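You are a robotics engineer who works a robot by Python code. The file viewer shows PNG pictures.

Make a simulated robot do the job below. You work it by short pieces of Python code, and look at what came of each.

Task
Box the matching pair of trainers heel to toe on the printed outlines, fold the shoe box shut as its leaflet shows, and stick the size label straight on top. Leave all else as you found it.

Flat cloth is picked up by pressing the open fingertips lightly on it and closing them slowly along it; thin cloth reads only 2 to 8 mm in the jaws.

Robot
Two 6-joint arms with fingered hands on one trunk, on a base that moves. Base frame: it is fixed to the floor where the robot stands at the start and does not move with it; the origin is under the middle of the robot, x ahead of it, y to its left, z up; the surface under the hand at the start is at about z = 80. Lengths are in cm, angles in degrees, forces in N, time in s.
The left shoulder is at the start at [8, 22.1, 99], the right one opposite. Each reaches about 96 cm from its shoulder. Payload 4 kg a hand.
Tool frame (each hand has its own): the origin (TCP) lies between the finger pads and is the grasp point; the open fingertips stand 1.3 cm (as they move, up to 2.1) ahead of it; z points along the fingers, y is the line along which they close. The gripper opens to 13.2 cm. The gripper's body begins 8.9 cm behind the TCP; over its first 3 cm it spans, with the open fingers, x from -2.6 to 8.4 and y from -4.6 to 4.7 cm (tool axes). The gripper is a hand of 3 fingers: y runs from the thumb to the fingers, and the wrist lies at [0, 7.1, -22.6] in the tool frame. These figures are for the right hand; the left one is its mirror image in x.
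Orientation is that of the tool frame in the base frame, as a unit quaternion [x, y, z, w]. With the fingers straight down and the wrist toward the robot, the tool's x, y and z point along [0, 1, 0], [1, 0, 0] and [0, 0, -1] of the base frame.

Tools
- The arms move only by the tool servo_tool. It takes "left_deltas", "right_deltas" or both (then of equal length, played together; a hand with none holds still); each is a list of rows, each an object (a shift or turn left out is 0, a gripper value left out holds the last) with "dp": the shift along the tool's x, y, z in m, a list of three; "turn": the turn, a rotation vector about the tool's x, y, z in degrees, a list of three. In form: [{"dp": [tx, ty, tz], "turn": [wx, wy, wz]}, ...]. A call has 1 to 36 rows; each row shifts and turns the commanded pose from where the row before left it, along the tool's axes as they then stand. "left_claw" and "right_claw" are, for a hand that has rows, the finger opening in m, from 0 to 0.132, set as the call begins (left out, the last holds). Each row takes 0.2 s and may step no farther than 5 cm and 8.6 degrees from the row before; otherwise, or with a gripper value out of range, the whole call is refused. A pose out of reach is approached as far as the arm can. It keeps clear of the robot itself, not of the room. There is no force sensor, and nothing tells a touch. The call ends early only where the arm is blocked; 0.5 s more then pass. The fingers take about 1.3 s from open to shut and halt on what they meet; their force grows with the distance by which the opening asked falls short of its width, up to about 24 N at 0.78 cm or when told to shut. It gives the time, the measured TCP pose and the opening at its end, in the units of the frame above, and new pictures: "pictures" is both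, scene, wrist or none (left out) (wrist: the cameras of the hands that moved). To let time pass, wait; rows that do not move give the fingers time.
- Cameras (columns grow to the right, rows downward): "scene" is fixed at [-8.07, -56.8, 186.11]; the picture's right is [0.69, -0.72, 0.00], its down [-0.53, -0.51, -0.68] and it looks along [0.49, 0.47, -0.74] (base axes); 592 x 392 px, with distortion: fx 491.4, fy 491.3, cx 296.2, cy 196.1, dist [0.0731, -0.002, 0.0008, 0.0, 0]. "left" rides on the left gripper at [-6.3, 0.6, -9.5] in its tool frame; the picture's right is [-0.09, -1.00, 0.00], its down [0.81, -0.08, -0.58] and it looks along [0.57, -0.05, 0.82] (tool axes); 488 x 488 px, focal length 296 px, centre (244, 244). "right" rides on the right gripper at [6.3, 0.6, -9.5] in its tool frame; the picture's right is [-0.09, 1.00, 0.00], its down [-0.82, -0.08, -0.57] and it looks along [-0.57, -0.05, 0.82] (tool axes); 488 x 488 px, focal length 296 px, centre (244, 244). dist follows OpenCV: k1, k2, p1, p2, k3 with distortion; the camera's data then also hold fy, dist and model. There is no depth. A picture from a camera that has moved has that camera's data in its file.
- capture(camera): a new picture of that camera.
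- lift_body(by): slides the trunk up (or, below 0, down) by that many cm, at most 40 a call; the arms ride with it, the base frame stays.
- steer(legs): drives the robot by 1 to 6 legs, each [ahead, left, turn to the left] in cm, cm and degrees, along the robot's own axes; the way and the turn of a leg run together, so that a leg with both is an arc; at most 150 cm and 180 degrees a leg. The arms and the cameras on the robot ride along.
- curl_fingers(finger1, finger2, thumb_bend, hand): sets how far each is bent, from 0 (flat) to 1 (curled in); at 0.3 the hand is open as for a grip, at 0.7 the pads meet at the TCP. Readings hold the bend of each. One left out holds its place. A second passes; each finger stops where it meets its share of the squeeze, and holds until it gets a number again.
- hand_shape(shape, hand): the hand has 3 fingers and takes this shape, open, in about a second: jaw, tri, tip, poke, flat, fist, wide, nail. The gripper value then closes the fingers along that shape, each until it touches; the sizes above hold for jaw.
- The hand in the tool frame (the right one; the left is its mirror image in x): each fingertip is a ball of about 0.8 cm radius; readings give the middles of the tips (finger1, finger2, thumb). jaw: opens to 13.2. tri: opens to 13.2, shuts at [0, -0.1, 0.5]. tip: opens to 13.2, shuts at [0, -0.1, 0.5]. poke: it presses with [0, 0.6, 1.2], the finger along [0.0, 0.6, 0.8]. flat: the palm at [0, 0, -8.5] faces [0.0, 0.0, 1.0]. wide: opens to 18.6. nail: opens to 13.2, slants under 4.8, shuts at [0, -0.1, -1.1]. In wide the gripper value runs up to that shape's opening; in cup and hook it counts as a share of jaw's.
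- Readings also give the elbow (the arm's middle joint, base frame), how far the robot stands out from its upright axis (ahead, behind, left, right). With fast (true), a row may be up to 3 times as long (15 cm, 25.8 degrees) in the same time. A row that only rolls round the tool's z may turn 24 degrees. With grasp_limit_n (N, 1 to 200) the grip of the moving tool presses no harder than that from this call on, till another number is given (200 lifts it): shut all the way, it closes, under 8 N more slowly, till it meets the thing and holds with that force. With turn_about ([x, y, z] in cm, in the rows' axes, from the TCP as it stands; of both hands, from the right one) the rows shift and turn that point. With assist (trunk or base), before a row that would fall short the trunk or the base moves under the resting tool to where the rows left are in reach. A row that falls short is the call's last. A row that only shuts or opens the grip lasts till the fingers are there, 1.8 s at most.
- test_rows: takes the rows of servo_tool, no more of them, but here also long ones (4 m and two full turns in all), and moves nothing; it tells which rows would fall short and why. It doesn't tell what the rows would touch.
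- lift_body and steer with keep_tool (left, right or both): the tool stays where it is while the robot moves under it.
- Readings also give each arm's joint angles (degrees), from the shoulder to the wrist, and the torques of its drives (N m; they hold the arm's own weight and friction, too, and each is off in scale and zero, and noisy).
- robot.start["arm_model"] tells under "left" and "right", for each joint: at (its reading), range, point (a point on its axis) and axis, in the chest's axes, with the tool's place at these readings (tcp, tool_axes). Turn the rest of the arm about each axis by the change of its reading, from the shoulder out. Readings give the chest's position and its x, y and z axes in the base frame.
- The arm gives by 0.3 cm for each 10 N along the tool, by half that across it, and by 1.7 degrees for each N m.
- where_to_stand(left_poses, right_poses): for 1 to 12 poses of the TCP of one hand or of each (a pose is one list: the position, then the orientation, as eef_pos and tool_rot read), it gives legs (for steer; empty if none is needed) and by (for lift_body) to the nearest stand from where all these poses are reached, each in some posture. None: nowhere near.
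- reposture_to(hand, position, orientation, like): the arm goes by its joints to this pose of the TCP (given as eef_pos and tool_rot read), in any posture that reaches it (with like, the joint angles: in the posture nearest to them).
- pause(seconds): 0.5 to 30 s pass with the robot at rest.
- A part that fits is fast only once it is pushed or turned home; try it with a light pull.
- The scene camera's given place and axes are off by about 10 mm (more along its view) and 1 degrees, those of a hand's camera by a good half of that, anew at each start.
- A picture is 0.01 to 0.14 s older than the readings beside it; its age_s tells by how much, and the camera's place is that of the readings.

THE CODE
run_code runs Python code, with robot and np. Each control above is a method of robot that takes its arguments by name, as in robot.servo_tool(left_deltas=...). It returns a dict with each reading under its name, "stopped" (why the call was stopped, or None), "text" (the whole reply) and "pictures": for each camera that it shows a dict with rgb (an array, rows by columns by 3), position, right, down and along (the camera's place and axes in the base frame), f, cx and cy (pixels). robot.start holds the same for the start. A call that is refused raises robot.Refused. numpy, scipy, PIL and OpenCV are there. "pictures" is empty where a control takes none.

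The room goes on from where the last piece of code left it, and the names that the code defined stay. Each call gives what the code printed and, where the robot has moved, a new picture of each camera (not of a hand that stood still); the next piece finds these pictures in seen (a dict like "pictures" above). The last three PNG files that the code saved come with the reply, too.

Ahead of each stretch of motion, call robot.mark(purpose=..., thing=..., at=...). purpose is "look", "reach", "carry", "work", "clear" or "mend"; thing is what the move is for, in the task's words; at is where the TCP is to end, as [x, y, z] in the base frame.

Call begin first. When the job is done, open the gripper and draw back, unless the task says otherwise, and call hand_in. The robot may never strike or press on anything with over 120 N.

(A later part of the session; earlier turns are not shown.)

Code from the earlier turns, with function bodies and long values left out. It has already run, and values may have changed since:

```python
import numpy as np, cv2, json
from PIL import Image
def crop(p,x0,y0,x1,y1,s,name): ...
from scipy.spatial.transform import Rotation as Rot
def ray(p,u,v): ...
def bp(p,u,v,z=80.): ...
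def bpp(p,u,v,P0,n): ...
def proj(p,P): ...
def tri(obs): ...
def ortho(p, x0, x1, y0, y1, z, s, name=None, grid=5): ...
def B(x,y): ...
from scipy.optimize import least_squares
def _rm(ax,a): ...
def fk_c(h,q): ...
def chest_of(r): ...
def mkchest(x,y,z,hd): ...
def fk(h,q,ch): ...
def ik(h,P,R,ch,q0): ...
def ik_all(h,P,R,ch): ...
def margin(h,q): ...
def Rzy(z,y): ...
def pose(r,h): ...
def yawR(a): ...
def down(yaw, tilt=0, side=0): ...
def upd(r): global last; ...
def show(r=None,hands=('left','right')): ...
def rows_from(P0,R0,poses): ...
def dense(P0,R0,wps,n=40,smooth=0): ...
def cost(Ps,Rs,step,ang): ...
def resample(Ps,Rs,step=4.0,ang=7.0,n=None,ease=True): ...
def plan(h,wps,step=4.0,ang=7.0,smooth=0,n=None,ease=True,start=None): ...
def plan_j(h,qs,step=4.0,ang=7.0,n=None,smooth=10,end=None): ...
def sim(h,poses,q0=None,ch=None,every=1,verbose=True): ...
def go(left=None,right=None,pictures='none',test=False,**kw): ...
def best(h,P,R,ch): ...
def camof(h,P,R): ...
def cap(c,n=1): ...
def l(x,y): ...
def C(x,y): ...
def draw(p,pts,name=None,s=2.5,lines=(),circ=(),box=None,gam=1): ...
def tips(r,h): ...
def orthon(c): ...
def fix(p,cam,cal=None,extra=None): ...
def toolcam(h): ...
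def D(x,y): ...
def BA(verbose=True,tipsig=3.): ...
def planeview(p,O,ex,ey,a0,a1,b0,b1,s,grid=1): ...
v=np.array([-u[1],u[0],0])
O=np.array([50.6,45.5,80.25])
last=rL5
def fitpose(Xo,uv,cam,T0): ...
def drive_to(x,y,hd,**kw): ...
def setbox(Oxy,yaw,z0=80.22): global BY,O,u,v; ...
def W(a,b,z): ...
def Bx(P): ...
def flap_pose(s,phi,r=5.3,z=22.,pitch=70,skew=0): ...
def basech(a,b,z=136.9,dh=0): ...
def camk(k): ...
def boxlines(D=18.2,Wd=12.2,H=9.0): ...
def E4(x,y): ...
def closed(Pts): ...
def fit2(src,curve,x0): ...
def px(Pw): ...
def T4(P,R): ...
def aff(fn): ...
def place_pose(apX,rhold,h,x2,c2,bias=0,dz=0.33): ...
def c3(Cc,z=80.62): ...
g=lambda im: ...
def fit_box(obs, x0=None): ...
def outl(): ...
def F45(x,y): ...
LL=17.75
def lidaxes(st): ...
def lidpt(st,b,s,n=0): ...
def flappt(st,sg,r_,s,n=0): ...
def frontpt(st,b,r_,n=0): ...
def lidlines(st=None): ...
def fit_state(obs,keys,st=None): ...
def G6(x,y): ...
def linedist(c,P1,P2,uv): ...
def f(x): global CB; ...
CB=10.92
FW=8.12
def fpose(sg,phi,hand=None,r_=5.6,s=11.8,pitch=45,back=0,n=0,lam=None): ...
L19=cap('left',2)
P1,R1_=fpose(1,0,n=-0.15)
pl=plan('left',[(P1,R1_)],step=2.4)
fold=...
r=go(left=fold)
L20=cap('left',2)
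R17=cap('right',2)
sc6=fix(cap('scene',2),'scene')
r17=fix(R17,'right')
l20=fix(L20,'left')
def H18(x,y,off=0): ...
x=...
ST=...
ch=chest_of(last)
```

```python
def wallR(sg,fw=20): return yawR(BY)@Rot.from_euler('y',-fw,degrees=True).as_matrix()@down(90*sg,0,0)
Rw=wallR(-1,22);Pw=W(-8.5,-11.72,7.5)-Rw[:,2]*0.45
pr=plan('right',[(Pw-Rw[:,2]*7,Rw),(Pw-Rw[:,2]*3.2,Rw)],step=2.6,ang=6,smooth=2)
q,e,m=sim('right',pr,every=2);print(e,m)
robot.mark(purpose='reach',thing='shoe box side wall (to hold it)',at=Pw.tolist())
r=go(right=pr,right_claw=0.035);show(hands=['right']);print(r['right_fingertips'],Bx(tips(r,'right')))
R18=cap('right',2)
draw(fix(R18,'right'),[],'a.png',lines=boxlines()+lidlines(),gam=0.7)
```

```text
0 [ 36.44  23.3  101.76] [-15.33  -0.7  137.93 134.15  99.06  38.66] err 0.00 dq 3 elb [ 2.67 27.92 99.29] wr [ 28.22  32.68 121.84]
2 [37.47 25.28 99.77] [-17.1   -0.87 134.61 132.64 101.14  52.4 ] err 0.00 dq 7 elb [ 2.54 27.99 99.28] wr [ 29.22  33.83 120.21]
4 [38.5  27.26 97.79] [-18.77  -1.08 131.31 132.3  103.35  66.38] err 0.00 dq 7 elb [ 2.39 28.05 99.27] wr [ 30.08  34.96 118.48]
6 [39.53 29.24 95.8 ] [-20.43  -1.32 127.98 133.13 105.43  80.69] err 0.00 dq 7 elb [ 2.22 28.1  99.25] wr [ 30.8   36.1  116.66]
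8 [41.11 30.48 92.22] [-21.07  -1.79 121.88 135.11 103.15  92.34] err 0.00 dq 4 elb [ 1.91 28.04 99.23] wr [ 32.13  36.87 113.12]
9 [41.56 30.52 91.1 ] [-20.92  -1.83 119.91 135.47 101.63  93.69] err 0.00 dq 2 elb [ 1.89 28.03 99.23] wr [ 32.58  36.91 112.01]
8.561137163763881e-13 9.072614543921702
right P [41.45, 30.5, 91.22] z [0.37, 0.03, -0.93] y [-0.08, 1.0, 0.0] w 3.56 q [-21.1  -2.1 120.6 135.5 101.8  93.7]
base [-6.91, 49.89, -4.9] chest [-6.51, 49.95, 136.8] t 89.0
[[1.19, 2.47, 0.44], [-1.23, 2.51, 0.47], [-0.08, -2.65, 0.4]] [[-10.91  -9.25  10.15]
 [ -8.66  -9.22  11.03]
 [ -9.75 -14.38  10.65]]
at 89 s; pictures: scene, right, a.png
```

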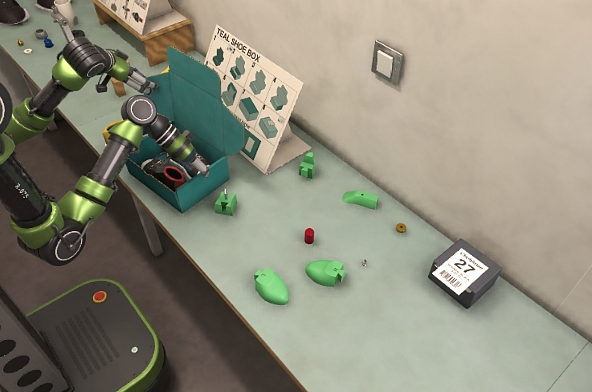

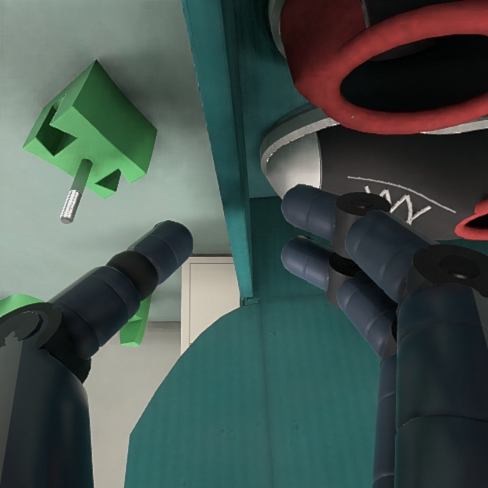

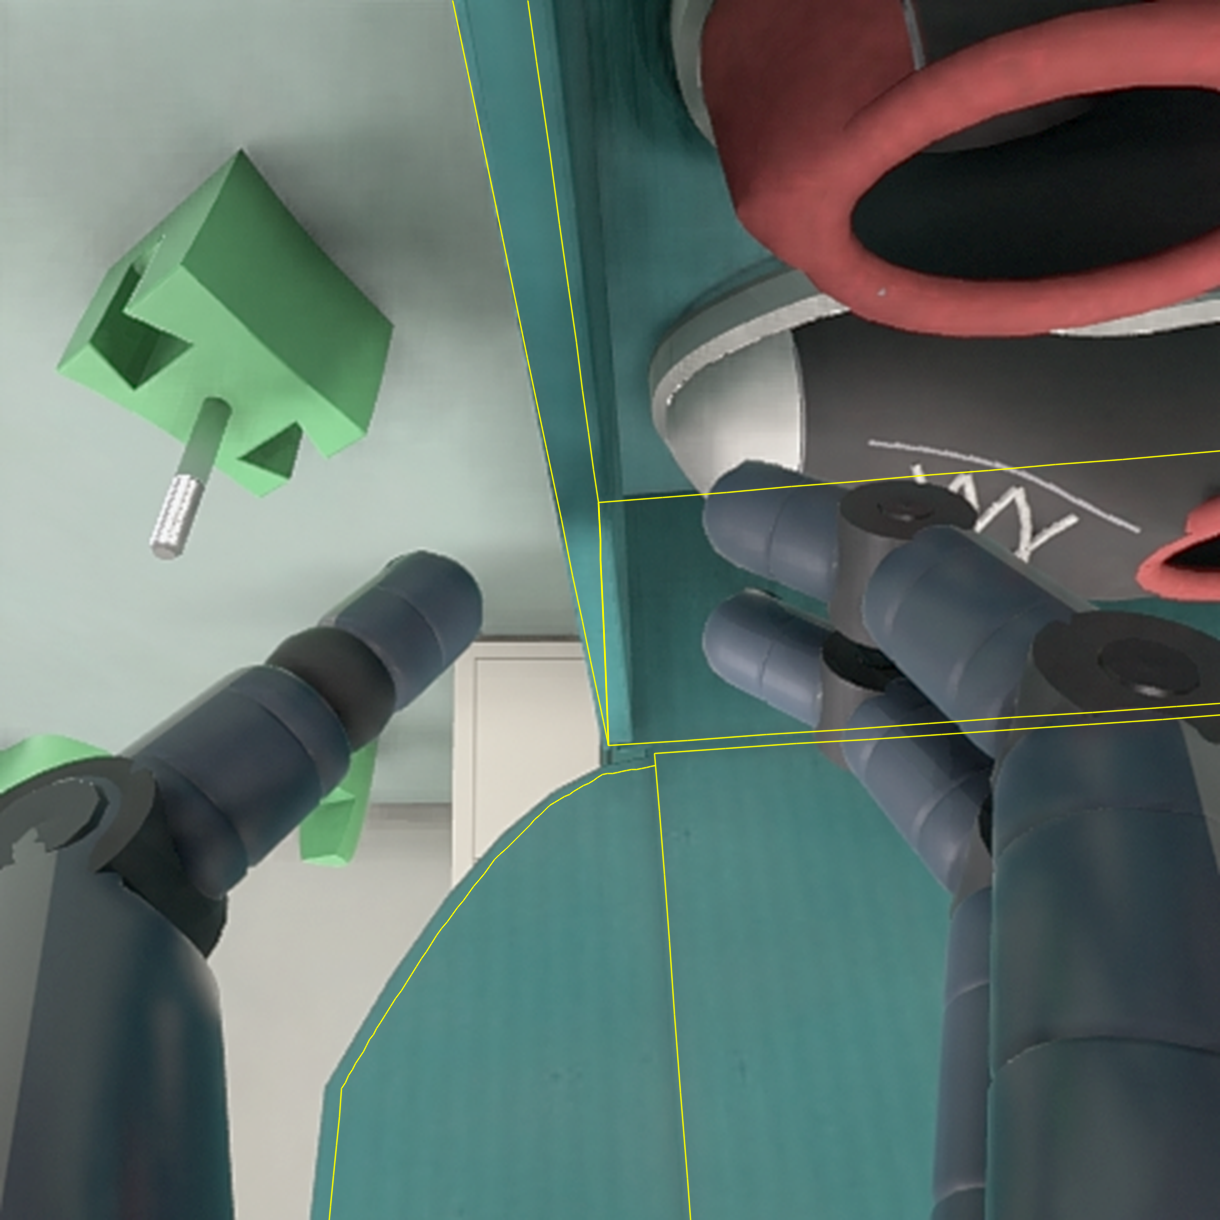

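```python
Pw=W(-7.7,-11.72,7.6)-Rw[:,2]*0.45
r=go(right=plan('right',[(Pw,Rw)],step=1.6,ease=False))
r=go(right=[pose(last,'right')],right_claw=0.0,grasp_limit_n=14);print(r['right_gripper_width'],r['right_fingertips'])
Pn,Rn=pose(last,'left');H,d,nn=lidaxes(ST)
print('now',Bx(Pn),np.degrees(np.arctan2(-(Rn[:,1]@v),Rn[:,1]@nn)))
fold=[fpose(1,ph,hand=hd,n=-0.5,lam=-5) for ph,hd in [(47,72),(55,73),(63,74),(71,76),(79,78),(86,80),(92,82)]]
print(Bx(np.array([f[0] for f in fold])));print(sim('left',fold,verbose=False))
```

```text
0.67 [[1.2, 0.87, 0.46], [-1.08, 0.96, 0.5], [-0.07, -1.25, 0.35]]
now [-2.18 14.98 21.78] 71.55235198791955
[[-2.78 15.2  21.68]
 [-3.32 14.63 21.72]
 [-3.78 14.   21.76]
 [-4.15 13.29 21.8 ]
 [-4.43 12.55 21.82]
 [-4.58 11.86 21.83]
 [-4.64 11.27 21.84]]
(array([ -36.19,    5.51,    0.  ,  125.42,  -60.72, -112.77,  -71.91]), np.float64(5.220125867301368e-10), np.float64(2.228964117919844))
at 93 s; pictures: scene, right
```

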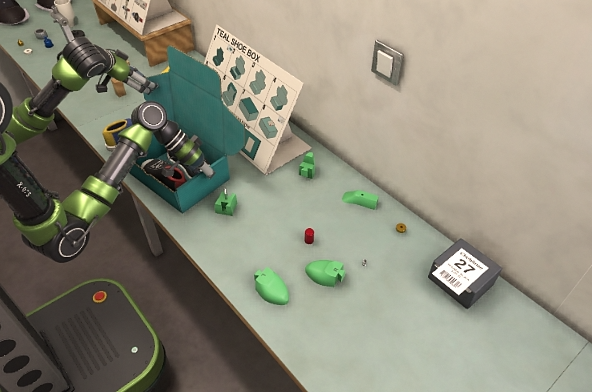

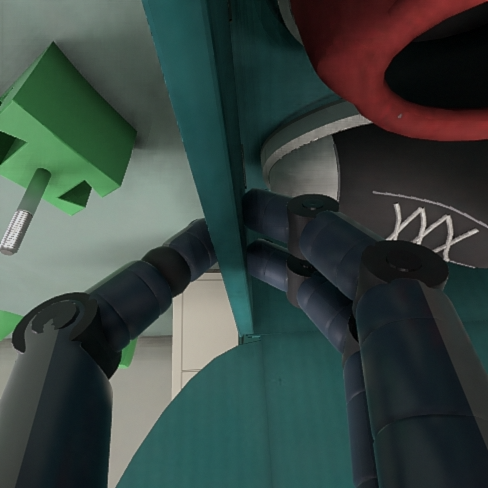

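```python
def tpose(sg,phi,hand,gap=3.0,r_=5.9,s=11.8,pitch=45,lam=None,n=-1.1):
    _,R=fpose(sg,phi,hand=hand,pitch=pitch,lam=lam)
    st=dict(ST,**{'fL' if sg>0 else 'fR':phi})
    if lam is not None: st['lam']=lam
    return flappt(st,sg,r_,s,n)-R@np.array([0,-(gap/2+0.85),0.45]),R
fold=[tpose(1,ph,hd,lam=-5) for ph,hd in [(36,71),(44,70),(53,69),(62,68),(71,67),(80,67),(88,67),(95,67),(100,67)]]
print(sim('left',fold,verbose=False),Bx(fk('left',sim('left',fold,verbose=False)[0],chest_of(last))[2][5]),Bx(fk('right',last['right_joint angles'],chest_of(last))[2][5]))
t=go(left=fold,test=True);print(t)
robot.mark(purpose='work',thing='left side flap of the lid',at=fold[-1][0].tolist())
r=go(left=fold,left_claw=0.03);show();print(r['left_fingertips'],r['right_fingertips'])
ST.update(fL=100,lam=-5)
L21=cap('left',2);R19=cap('right',2)
Image.fromarray(np.hstack([draw(fix(L21,'left'),[],lines=boxlines()+lidlines(),gam=0.7,s=1.8),draw(fix(R19,'right'),[],lines=boxlines()+lidlines(),gam=0.7,s=1.8)])).save('a.png')
```

```text
(array([ -35.95,    1.66,    0.  ,  130.46,  -51.98, -103.96,  -78.39]), np.float64(2.7409725684072914e-10), np.float64(11.040304526568548)) [-21.91   8.66  39.36] [-16.44  -4.57  28.9 ]
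every row is in reach
left fingertips at the last pose, as now bent (base frame): [[43.2, 51.1, 101.1], [44.7, 49.8, 102.6], [44.6, 52.5, 101.8]]
left P [43.98, 51.48, 102.47] z [0.6, -0.23, -0.77] y [-0.32, -0.95, 0.03] w 3.18 q [ -35.8    1.8  130.8  -52.1 -104.4  -79.1]
right P [43.65, 30.62, 88.13] z [0.37, 0.03, -0.93] y [-0.08, 1.0, 0.0] w 0.68 q [-20.2  -0.7 113.5 136.3  97.1  97. ]
base [-6.91, 49.88, -4.9] chest [-6.47, 49.92, 136.81] t 95.9
[[-1.19, 1.66, 0.37], [1.2, 2.15, 0.44], [0.05, -2.81, 0.42]] [[1.23, 0.69, 0.41], [-1.18, 0.81, 0.52], [-0.03, -1.35, 0.4]]
at 96 s; pictures: scene, left, a.png
```

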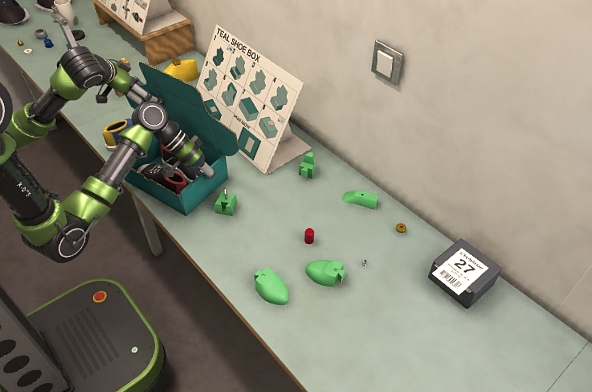

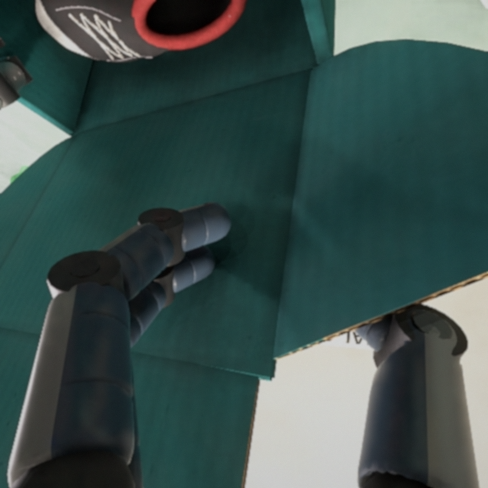

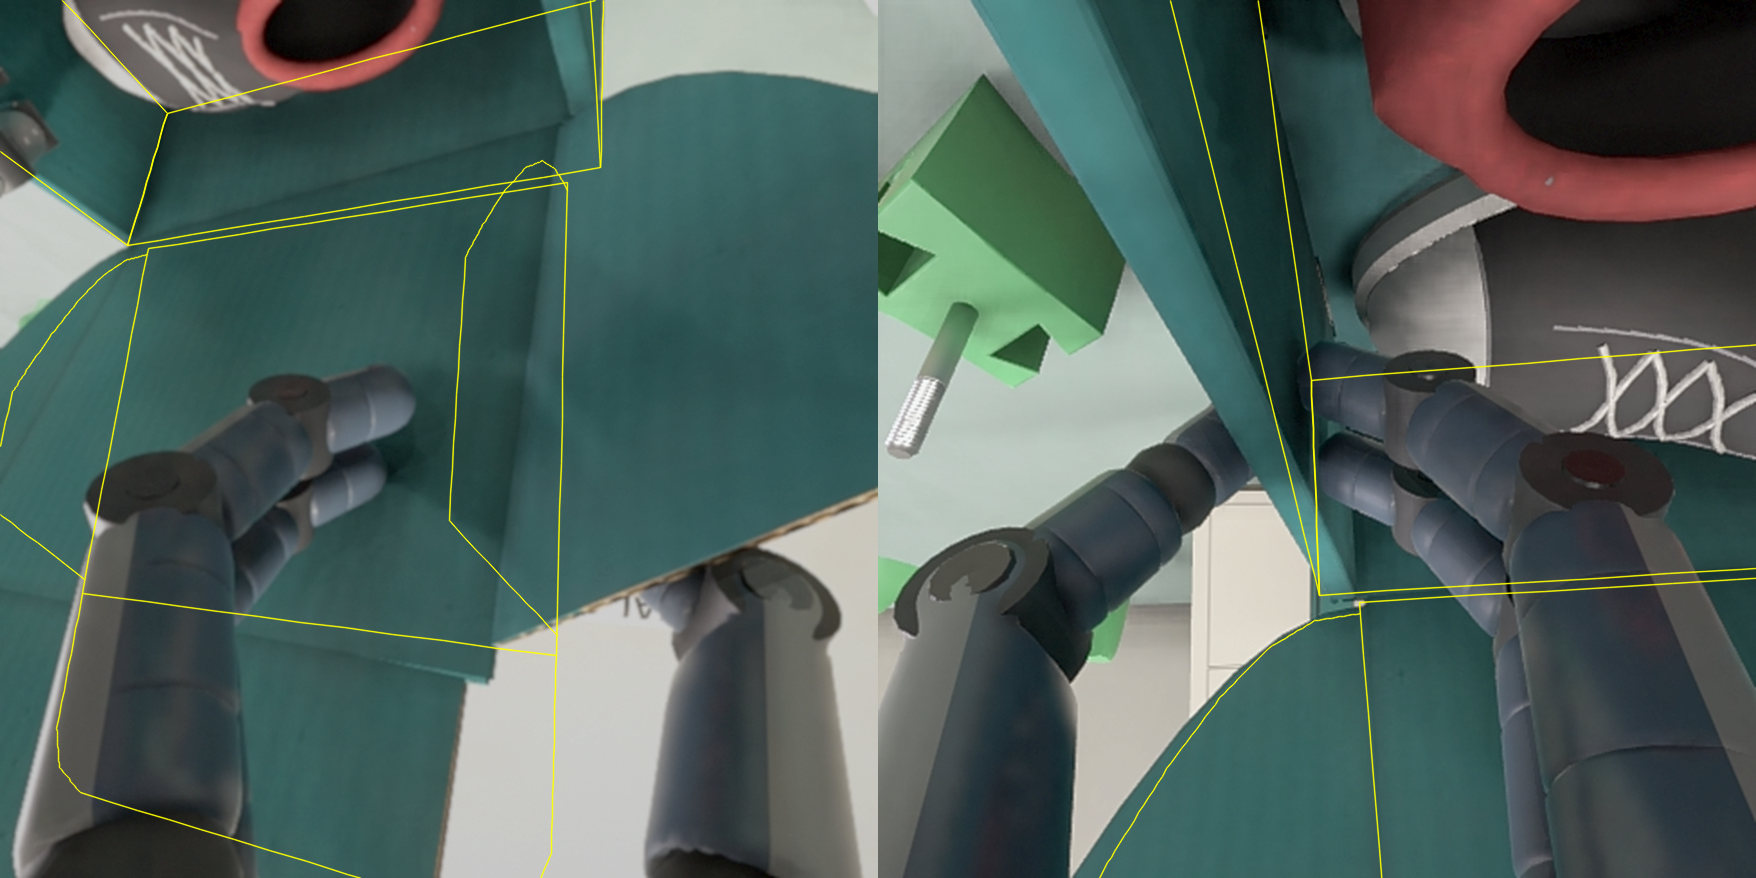

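```python
l21=fix(L21,'left');r19=fix(R19,'right');sc7=fix(cap('scene',3),'scene')
draw(sc7,[],'b.png',box=(100,25,260,215),s=6)
draw(l21,[],'a.png',gam=0.7)
```

```text
at 96 s; pictures: b.png, a.png
```

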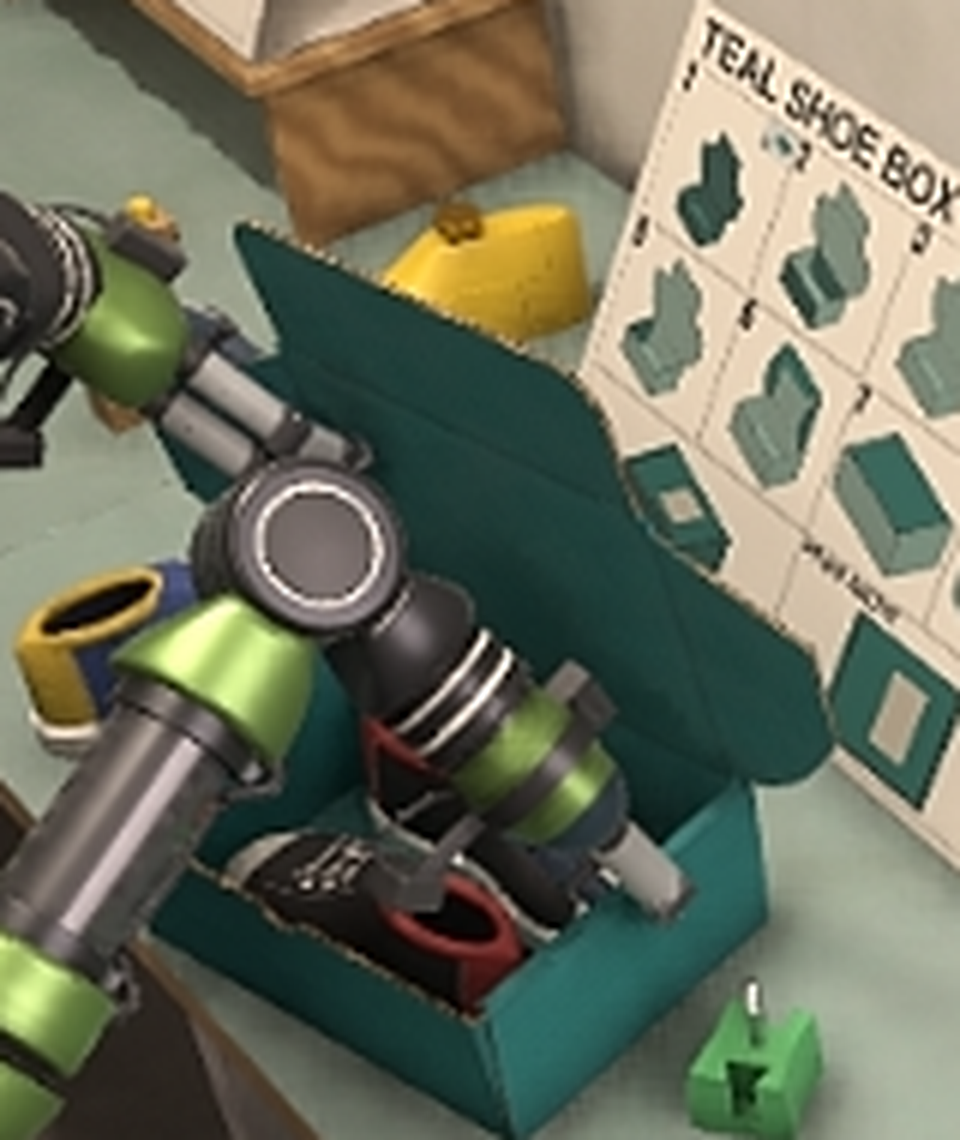

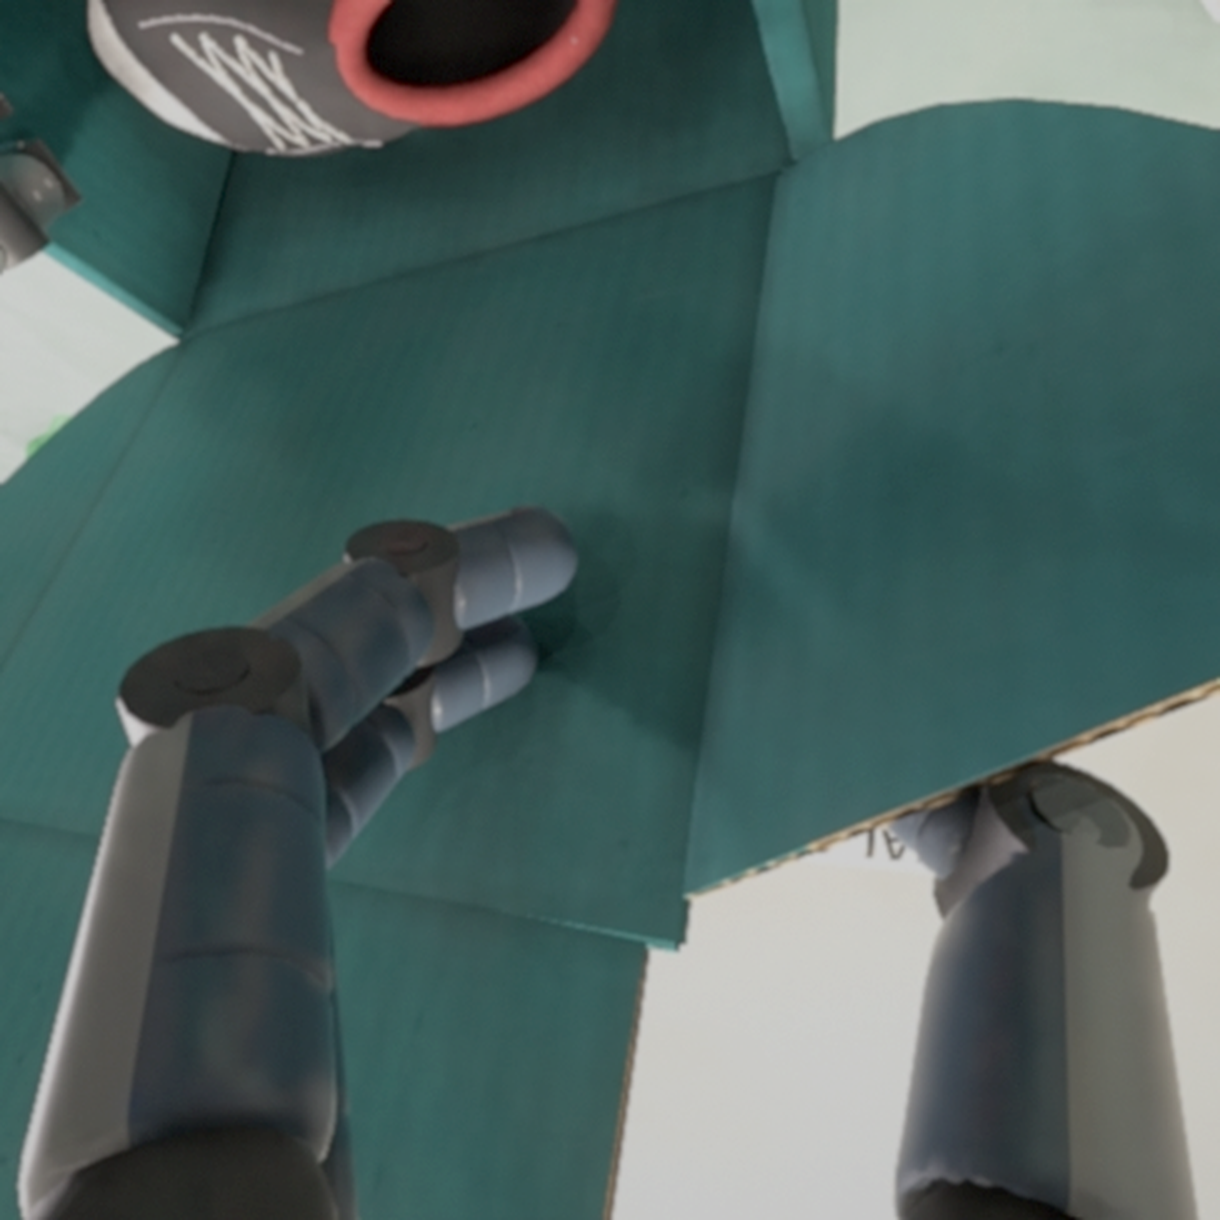

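```python
def fit_all(obs,keys,lines=(),box=True):
    global ST
    O0=O[:2].copy();B0=BY
    def f(x):
        if box: setbox(x[:2],x[2])
        st=dict(ST,**dict(zip(keys,x[3:])))
        res=[(proj(c,fn(st))[0]-[a,b])*(2 if 'dist' in c else 1) for c,fn,a,b in obs]+[[linedist(c,*fn(st),(a,b))*(2 if 'dist' in c else 1)] for c,fn,a,b in lines]
        return np.concatenate(res+[(x[:3]-np.r_[O0,B0])*0.02])
    r=least_squares(f,np.r_[O0,B0,[ST[k] for k in keys]],loss='soft_l1',f_scale=2.);f(r.x)
    ST=dict(ST,**{k:float(x) for k,x in zip(keys,r.x[3:])})
    print('box',O[:2],round(BY,2),{k:round(x,2) for k,x in ST.items()});print('res',r.fun[:-3].round(1))
ST.update(lam=15,fL=25)
fit_all([(l21,lambda s:flappt(s,1,0,17.1),*l(688,894)),(l21,lambda s:lidpt(s,CB,0.1),*l(778,172)),(l21,lambda s:lidpt(s,-CB,0.1),*l(186,343)),
 (sc7,lambda s:W(0,-12.2,0.08),*G6(770,912)),(sc7,lambda s:W(0,-12.2,9.05),*G6(755,785)),(sc7,lambda s:W(-18.2,12.2,0.08),*G6(150,925)),(sc7,lambda s:W(-18.2,-12.2,9.05),*G6(492,1022)),
 (sc7,lambda s:flappt(s,-1,FW,13.9),*G6(808,648)),(sc7,lambda s:frontpt(s,9.6,7.8),*G6(238,224))],['hb','lam','fL','psi'],
 lines=[(l21,lambda s:(flappt(s,1,0,17.1),flappt(s,1,FW,13.9)),*l(1215,680)),(l21,lambda s:(flappt(s,1,3,1.25),flappt(s,1,4.5,2.6)),*l(1010,99)),(l21,lambda s:(lidpt(s,CB,LL),lidpt(s,-CB,LL)),*l(335,884))])
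Image.fromarray(np.hstack([draw(l21,[],lines=boxlines()+lidlines(),gam=0.7,s=1.8),draw(r19,[],lines=boxlines()+lidlines(),gam=0.7,s=1.8)])).save('a.png')
draw(sc7,[],'b.png',lines=boxlines()+lidlines(),box=(100,25,260,225),s=6)
def lidco(P,st=None):
    H,d,nn=lidaxes(st or ST);q=np.array(P)-H;return np.stack([q@v,q@d,q@nn],-1)
Pn,Rn=pose(last,'left');print('tips b,s,n',lidco(tips(last,'left')),'knuckle',lidco(Pn+Rn@[0,-5.1,-4.4]))
```

```text
box [49.   42.95] 10.87 {'hb': -0.23, 'lam': 9.23, 'fL': 19.54, 'fR': 0, 'psi': 1.91}
res [ 2.  -2.1 -1.9 -5.1  1.  -4.   1.1  2.5  0.2  1.   1.4  3.1 -0.2 -1.8 -0.2 -0.7 -1.6 -2.   1.1 -1.1 -2.7]
tips b,s,n [[ 8.18 12.55  2.37]
 [ 6.88 13.8   0.73]
 [11.62 12.66 -0.74]] knuckle [15.25 16.45  0.22]
at 96 s; pictures: a.png, b.png
```

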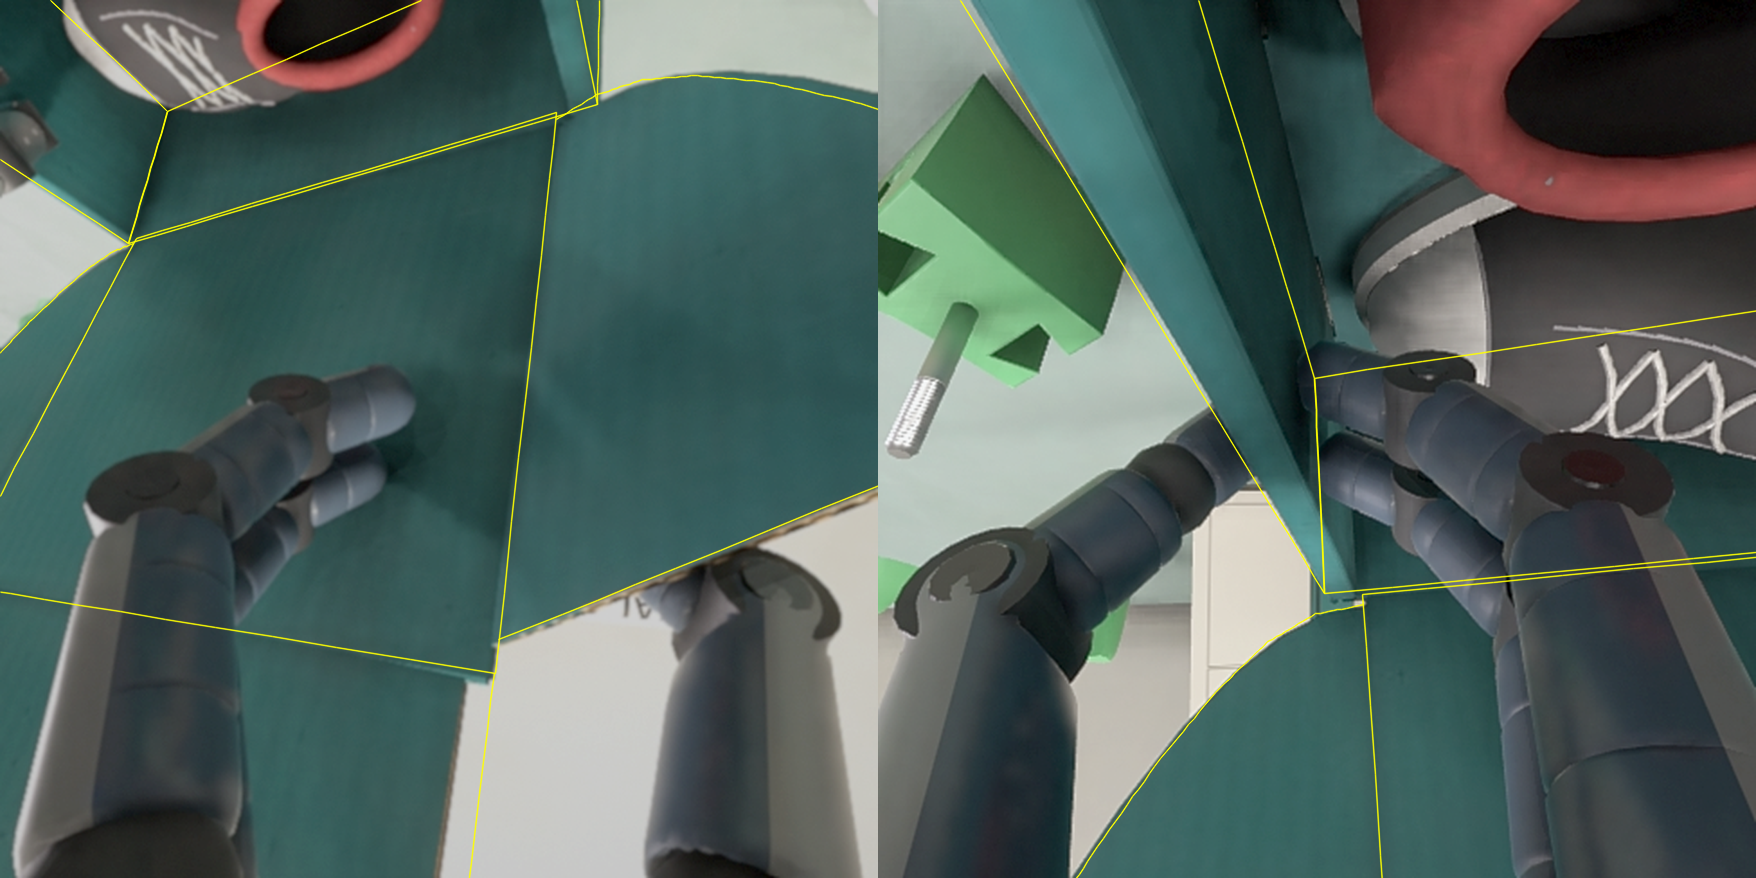

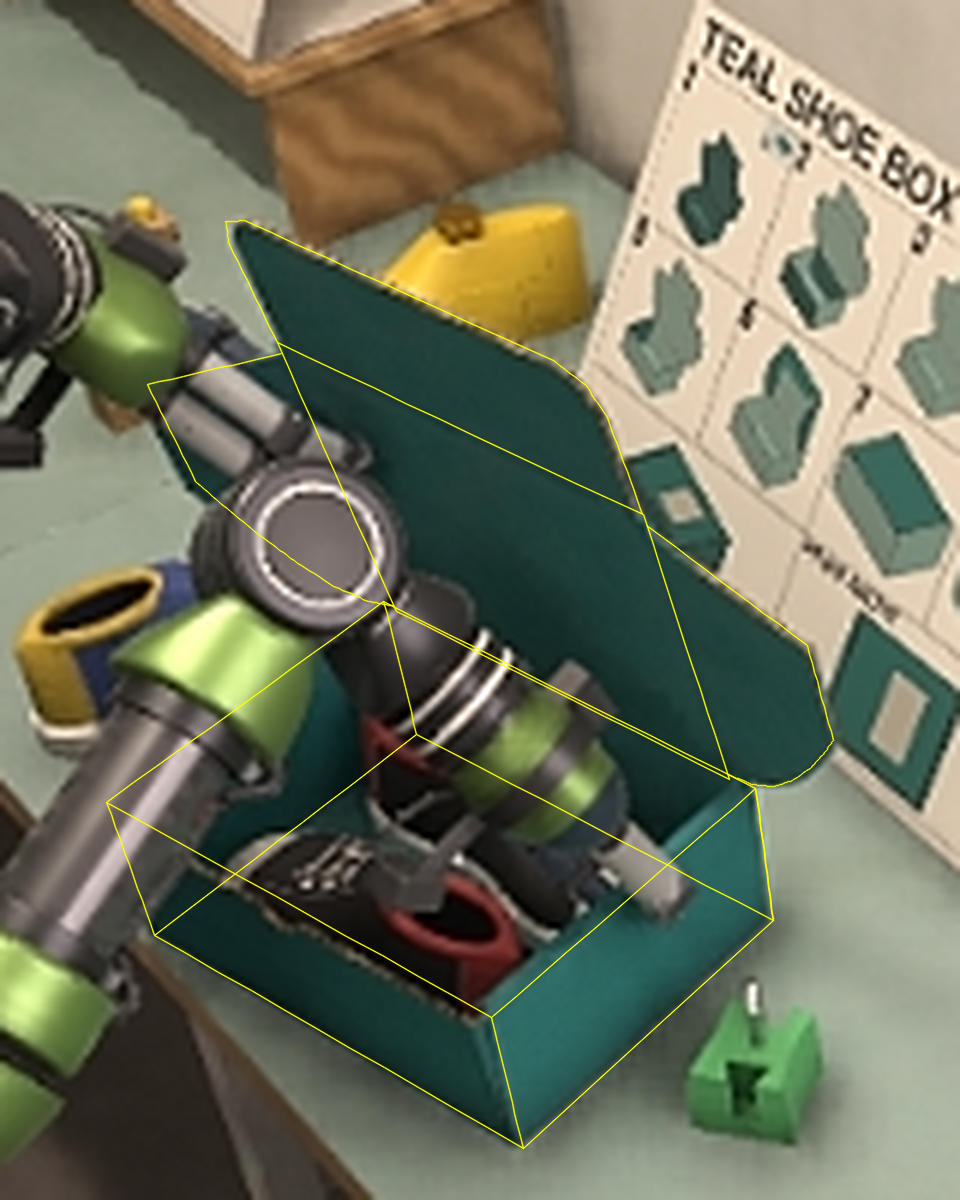

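```python
np.set_printoptions(precision=1,suppress=True,linewidth=200)
print('base in box frame',Bx([-6.9,49.9,80]))
sv=dict(ST);ST.update(lam=0,hb=0)
def scan(h,sg,pitch,ch,q0):
    out=[];q=np.array(q0,float)
    for ph in (0,15,30,45,60,75,90):
        qq,e=ik(h,*fpose(sg,ph,pitch=pitch),ch,q)
        out.append('%d:%s'%(ph,qq[[4,5,6]].round(0).astype(int).tolist() if e<0.1 else '--'))
        if e<0.1:q=qq
    return ' '.join(out)
for nm,ch in (('now',chest_of(last)),('b0',basech(-58,0)),('b-10',basech(-58,-10)),('b-18',basech(-58,-18)),('b-10 z147',basech(-56,-10,147))):
    print('==',nm)
    for p in (60,75,90): print(' R',p,scan('right',-1,p,ch,[-15,10,0,120,150,95,30]))
    for p in (45,60): print(' L',p,scan('left',1,p,ch,[0,10,0,120,0,-85,-140]))
ST=sv
```

```text
base in box frame [-53.6  17.4  -0.2]
== now
 R 60 0:-- 15:-- 30:-- 45:-- 60:-- 75:[151, 94, 69] 90:[137, 103, 82]
 R 75 0:-- 15:-- 30:-- 45:-- 60:[156, 100, 47] 75:[144, 106, 59] 90:[134, 115, 71]
 R 90 0:-- 15:-- 30:-- 45:[155, 101, 27] 60:[145, 107, 39] 75:[137, 115, 50] 90:--
 L 45 0:[28, -78, -149] 15:[11, -72, -133] 30:[-13, -72, -111] 45:[-36, -81, -90] 60:[-53, -97, -75] 75:[-65, -112, -65] 90:--
 L 60 0:[12, -88, -149] 15:[-4, -87, -134] 30:[-21, -91, -118] 45:[-38, -100, -103] 60:[-51, -111, -91] 75:-- 90:--
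== b0
 R 60 0:-- 15:-- 30:-- 45:[164, 88, 57] 60:[148, 95, 72] 75:[134, 105, 85] 90:--
 R 75 0:-- 15:-- 30:-- 45:[154, 101, 49] 60:[142, 108, 62] 75:-- 90:--
 R 90 0:-- 15:[164, 98, 18] 30:[153, 103, 30] 45:[143, 109, 41] 60:-- 75:-- 90:--
 L 45 0:[43, -84, -166] 15:[31, -78, -153] 30:[15, -73, -137] 45:[-6, -71, -118] 60:[-28, -78, -97] 75:[-46, -90, -80] 90:[-59, -105, -69]
 L 60 0:[28, -89, -167] 15:[16, -86, -153] 30:[1, -86, -139] 45:[-16, -88, -123] 60:[-32, -95, -108] 75:[-46, -105, -95] 90:--
== b-10
 R 60 0:-- 15:-- 30:-- 45:[153, 92, 68] 60:[139, 101, 82] 75:[128, 111, 94] 90:--
 R 75 0:-- 15:-- 30:[158, 97, 46] 45:[146, 104, 59] 60:[136, 112, 71] 75:-- 90:--
 R 90 0:-- 15:[157, 99, 27] 30:[147, 105, 39] 45:[138, 112, 50] 60:-- 75:-- 90:--
 L 45 0:-- 15:[41, -83, -163] 30:[28, -77, -149] 45:[11, -72, -133] 60:[-11, -72, -113] 75:[-33, -80, -92] 90:[-50, -94, -77]
 L 60 0:-- 15:[25, -89, -164] 30:[12, -86, -150] 45:[-3, -86, -135] 60:[-20, -90, -119] 75:[-36, -98, -105] 90:[-49, -108, -92]
== b-18
 R 60 0:-- 15:-- 30:[161, 87, 61] 45:[146, 94, 76] 60:[134, 104, 89] 75:[125, 114, 100] 90:--
 R 75 0:-- 15:[164, 92, 40] 30:[152, 98, 54] 45:[142, 106, 66] 60:[133, 114, 78] 75:-- 90:--
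 R 90 0:[162, 93, 22] 15:[152, 99, 34] 30:[143, 106, 46] 45:[136, 113, 58] 60:-- 75:-- 90:--
 L 45 0:-- 15:[47, -86, -170] 30:[36, -80, -158] 45:[22, -74, -143] 60:[3, -71, -125] 75:[-20, -74, -104] 90:[-41, -85, -85]
 L 60 0:-- 15:[32, -90, -171] 30:[20, -87, -158] 45:[6, -86, -144] 60:[-10, -87, -129] 75:[-26, -93, -113] 90:[-41, -102, -99]
== b-10 z147
 R 60 0:-- 15:-- 30:-- 45:[151, 77, 77] 60:[139, 88, 94] 75:[131, 102, 108] 90:[127, 114, 120]
 R 75 0:-- 15:-- 30:[157, 83, 53] 45:[147, 91, 68] 60:[139, 102, 82] 75:[134, 112, 95] 90:--
 R 90 0:-- 15:[156, 86, 34] 30:[147, 93, 48] 45:[141, 102, 61] 60:[137, 111, 73] 75:-- 90:--
 L 45 0:-- 15:-- 30:[33, -62, -160] 45:[14, -54, -139] 60:[-13, -53, -109] 75:[-37, -64, -80] 90:[-51, -83, -61]
 L 60 0:-- 15:[27, -75, -171] 30:[14, -70, -155] 45:[-3, -68, -135] 60:[-21, -72, -113] 75:[-36, -83, -93] 90:[-46, -97, -78]
at 96 s; pictures: none, as the robot has not moved
```

```python
Pn,Rn=pose(last,'left');H,d,nn=lidaxes(ST)
_,Rm_=fpose(1,20,hand=48)
sv=dict(ST);ST.update(lam=2,hb=0);Ppre,Rpre=fpose(1,12,hand=25,back=7.0);ST=sv
pl=plan('left',[(Pn+3.2*v+4.2*d-0.5*nn,Rm_),(Ppre,Rpre)],step=2.0,ang=6,smooth=1.5)
for P,R in pl: print(lidco(np.array([[0,-3.1,0.45],[1.2,3.1,0.45],[-1.2,3.1,0.45]])@R.T+P).round(1).tolist())
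print(sim('left',pl,verbose=False))
ch=chest_of(last)
qa=np.array([15,12,0,128,140,85,60.]);qb=np.array([22,12,0,125,30,-75,-152.])
for t in np.linspace(0,1,7):
    P,R,pts=fk('right',qa+(qb-qa)*t,ch);print(P,'wrist',pts[5],R[:,2])
P,R=pose(last,'right');Pa,Ra,_=fk('right',qa,ch)
pr=plan('right',[(P-R[:,2]*5,R),(Pa,Ra)],step=3.6,ang=7,smooth=3);print(sim('right',pr,every=3))
```

```text
[[12.3, 13.2, -1.0], [6.5, 14.5, 1.2], [7.4, 13.2, 3.0]]
[[13.1, 14.6, -1.4], [7.5, 15.7, 1.3], [8.5, 14.3, 3.0]]
[[13.9, 15.9, -1.7], [8.5, 16.9, 1.4], [9.6, 15.3, 2.9]]
[[14.9, 17.0, -2.0], [9.8, 17.9, 1.6], [11.0, 16.2, 2.9]]
[[16.6, 17.1, -2.0], [11.8, 18.0, 2.0], [13.0, 16.4, 3.2]]
[[18.2, 16.9, -2.0], [13.8, 18.1, 2.4], [15.1, 16.4, 3.5]]
[[19.8, 16.8, -2.0], [15.8, 18.1, 2.7], [17.2, 16.5, 3.8]]
[[21.4, 16.7, -1.9], [17.8, 18.1, 3.1], [19.3, 16.5, 4.0]]
[[22.2, 16.6, -1.9], [18.8, 18.1, 3.2], [20.3, 16.5, 4.1]]
(array([   6.8,  -10.5,    0. ,  147. ,    6.3,  -78.2, -127.6]), np.float64(1.0877123007989626), np.float64(2.842170943040401e-14))
[ 45.2   2.1 108.6] wrist [ 33.6  15.  124.7] [ 0.5 -0.3 -0.8]
[ 40.8  -7.3 118. ] wrist [ 33.6  14.2 124.5] [ 0.2 -0.8 -0.5]
[ 36.7  -8.3 133. ] wrist [ 33.5  13.4 124.3] [-0.1 -1.   0.2]
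[ 38.3   2.3 144.7] wrist [ 33.4  12.6 124.1] [-0.1 -0.5  0.9]
[ 46.2  16.7 143. ] wrist [ 33.3  11.9 123.8] [0.3 0.3 0.9]
[ 53.   23.3 127.6] wrist [ 33.1  11.1 123.6] [0.6 0.7 0.2]
[ 50.3  18.7 109.6] wrist [ 33.   10.3 123.4] [ 0.5  0.5 -0.7]
0 [43.  30.6 89.7] [-20.4  -0.6 116.1 136.1  99.3  95.1] err 0.00 dq 3 elb [ 2.7 28.2 99.3] wr [ 34.   36.9 110.6]
3 [42.5 24.  96.4] [-12.8   0.1 125.9 133.6 100.   82.8] err 0.00 dq 4 elb [ 3.3 27.8 99.3] wr [ 32.9  32.  116.4]
6 [ 43.6  15.2 101.3] [ -1.4   3.3 129.1 134.4  94.3  72.1] err 0.00 dq 4 elb [ 5.3 26.9 99.6] wr [ 33.1  25.3 119.9]
9 [ 44.6   6.5 106.1] [  9.8   8.7 129.2 137.8  88.1  63.5] err 0.00 dq 4 elb [  8.5  24.9 100.3] wr [ 33.4  18.4 123.2]
11 [ 45.2   2.1 108.6] [ 15.  12. 128. 140.  85.  60.] err 0.00 dq 2 elb [ 10.3  23.4 101. ] wr [ 33.6  15.  124.7]
(array([ 15.,  12.,   0., 128., 140.,  85.,  60.]), np.float64(3.105265431117823e-11), np.float64(12.728191341425045))
at 96 s; pictures: none, as the robot has not moved
```

```python
T=W(-59,0,0);print(T,BY)
ch=basech(-59,0)
for h in ('left','right'): print(h,ik(h,*pose(last,h),ch,last[h+'_joint angles']))
robot.mark(purpose='mend',thing='shoe box (stand square to it)',at=pose(last,'left')[0].tolist())
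r=drive_to(T[0],T[1],BY-1,keep_tool='both');show()
```

```text
[-8.9 31.8 80.2] 10.868462457523835
left (array([-19.5,   3.6,   0. , 128.6, -32. , -88.4, -96.4]), np.float64(9.176123338164895e-13))
right (array([-27.7,   5.6,   0. , 105.9, 131.7, 111.9, 113.2]), np.float64(2.1612727083003428e-13))
left P [44.04, 51.75, 102.22] z [0.6, -0.22, -0.77] y [-0.31, -0.95, 0.03] w 3.29 q [-19.1   2.  130.3 -32.9 -88.5 -96. ]
right P [43.64, 30.6, 88.2] z [0.37, 0.02, -0.93] y [-0.08, 1.0, -0.01] w 0.69 q [-29.    5.4 106.4 131.1 112.3 112.9]
base [-8.61, 31.99, 10.0] chest [-8.5, 32.0, 136.99] t 100.3
at 100 s; pictures: scene
```

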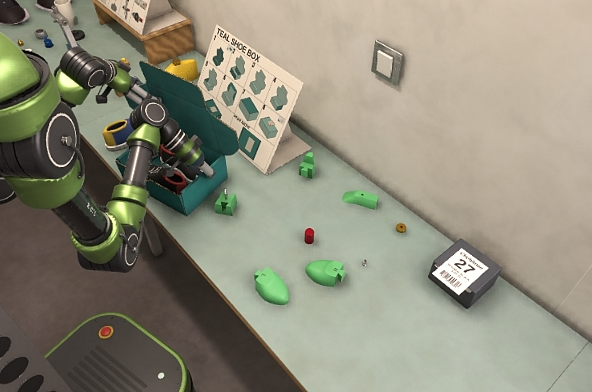

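```python
Pn,Rn=pose(last,'left');H,d,nn=lidaxes(ST)
_,Rm_=fpose(1,20,hand=48)
sv=dict(ST);ST.update(lam=2,hb=0);Ppre,Rpre=fpose(1,12,hand=25,back=7.0);Ppr,Rpr=fpose(-1,0,hand=14,back=8.0);ST=sv
pl=plan('left',[(Pn+3.2*v+4.2*d-0.5*nn,Rm_),(Ppre,Rpre)],step=2.0,ang=6,smooth=1.5)
print(sim('left',pl,verbose=False))
ch=chest_of(last);print('right pre',best('right',Ppr,Rpr,ch))
qa=np.array([18,15,0,126,125,70,75.])
P,R=pose(last,'right');Pa,Ra,pts=fk('right',qa,ch);print(Pa,Bx(Pa),pts[5])
R2_=Rot.from_rotvec(-v*np.radians(8)).as_matrix()@R
pr=plan('right',[(P-R[:,2]*3+[0,0,2.5],R2_),(Pa,Ra)],step=3.8,ang=7,smooth=3);pr=[(P,R)]*3+pr;print(sim('right',pr,every=3))
t=go(left=pl,right=pr,test=True);print(t)
```

```text
(array([  18.9,    5.9,    0. ,  129.7,   27.9,  -82.1, -145.8]), np.float64(8.991233732607603e-11), np.float64(9.849021222691107))
right pre [  19.   14.  120.   38.  -86. -155.] m17 | [  19.   14.  120. -142.   86.   25.] m22
[ 56.9  -8.6 117.9] [ -2.  -52.1  37.7] [ 40.4   6.3 126. ]
0 [43.6 30.6 88.2] [-28.9   5.6 105.8 131.2 112.  113. ] err 0.00 dq 1 elb [  8.7  16.3 100.1] wr [ 34.6  37.1 109. ]
3 [43.2 30.6 90.1] [-29.9   4.4 109.8 129.6 112.5 113. ] err 0.00 dq 4 elb [ 8.1 15.9 99.9] wr [ 33.2  36.9 110.5]
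6 [45.  23.7 97.8] [-24.5   1.7 122.7 120.5 108.7 102.8] err 0.00 dq 4 elb [ 7.  14.4 99.7] wr [ 32.   31.6 115.9]
9 [ 48.4  14.5 103.5] [-13.    2.5 128.3 117.   99.3  91.4] err 0.00 dq 4 elb [ 8.  13.7 99.7] wr [ 34.1  24.8 119.2]
12 [ 51.8   5.2 109.3] [ -0.3   5.8 130.4 118.3  87.8  82.7] err 0.00 dq 4 elb [ 10.4  13.  100.1] wr [ 36.4  17.7 122.2]
15 [ 55.2  -4.  115. ] [ 12.2  11.5 128.5 122.6  76.   76.8] err 0.00 dq 4 elb [ 14.1  11.2 101. ] wr [ 39.   10.2 124.8]
17 [ 56.9  -8.6 117.9] [ 18.  15. 126. 125.  70.  75.] err 0.00 dq 2 elb [ 16.2   9.7 101.8] wr [ 40.4   6.3 126. ]
(array([ 18.,  15.,   0., 126., 125.,  70.,  75.]), np.float64(3.086145882095473e-11), np.float64(2.2703134863302097))
every row is in reach
left fingertips at the last pose, as now bent (base frame): [[39.3, 62.4, 105.1], [39.8, 60.7, 106.8], [43.3, 64.2, 106.1]]
right fingertips at the last pose, as now bent (base frame): [[56.2, -8.6, 116.3], [57.9, -7.7, 117.8], [56.8, -10.0, 118.1]]
at 100 s; pictures: scene
```

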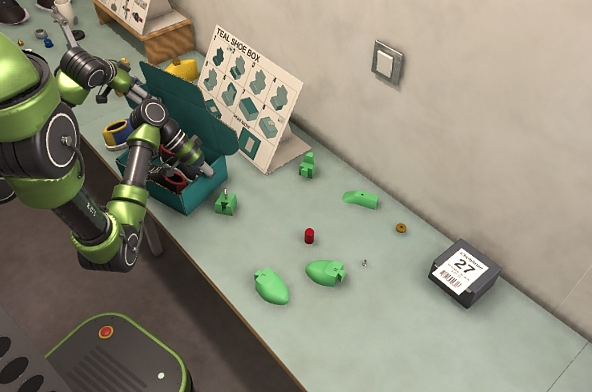

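```python
robot.mark(purpose='clear',thing='shoe box',at=Pa.tolist())
r=go(left=pl,right=pr,left_claw=0.045,right_claw=0.035);show()
L22=cap('left',2);l22=fix(L22,'left');sc8=fix(cap('scene',3),'scene')
ST.update(lam=2,fL=12,hb=0)
draw(l22,[],'a.png',lines=boxlines()+lidlines(),gam=0.7)
draw(sc8,[],'b.png',lines=boxlines()+lidlines(),box=(100,25,260,225),s=6)
```

```text
left P [40.84, 62.8, 106.38] z [0.44, -0.57, -0.69] y [-0.81, -0.59, -0.03] w 4.43 q [  18.9    5.2  130.8   28.2  -82.1 -145.3]
right P [56.74, -8.71, 117.59] z [0.76, -0.39, -0.52] y [0.1, 0.86, -0.5] w 3.52 q [ 18.2  14.7 126.8 125.1  70.5  74.7]
base [-8.61, 31.99, 10.0] chest [-8.47, 31.96, 136.99] t 105.1
at 105 s; pictures: scene, right, left, a.png, b.png
```

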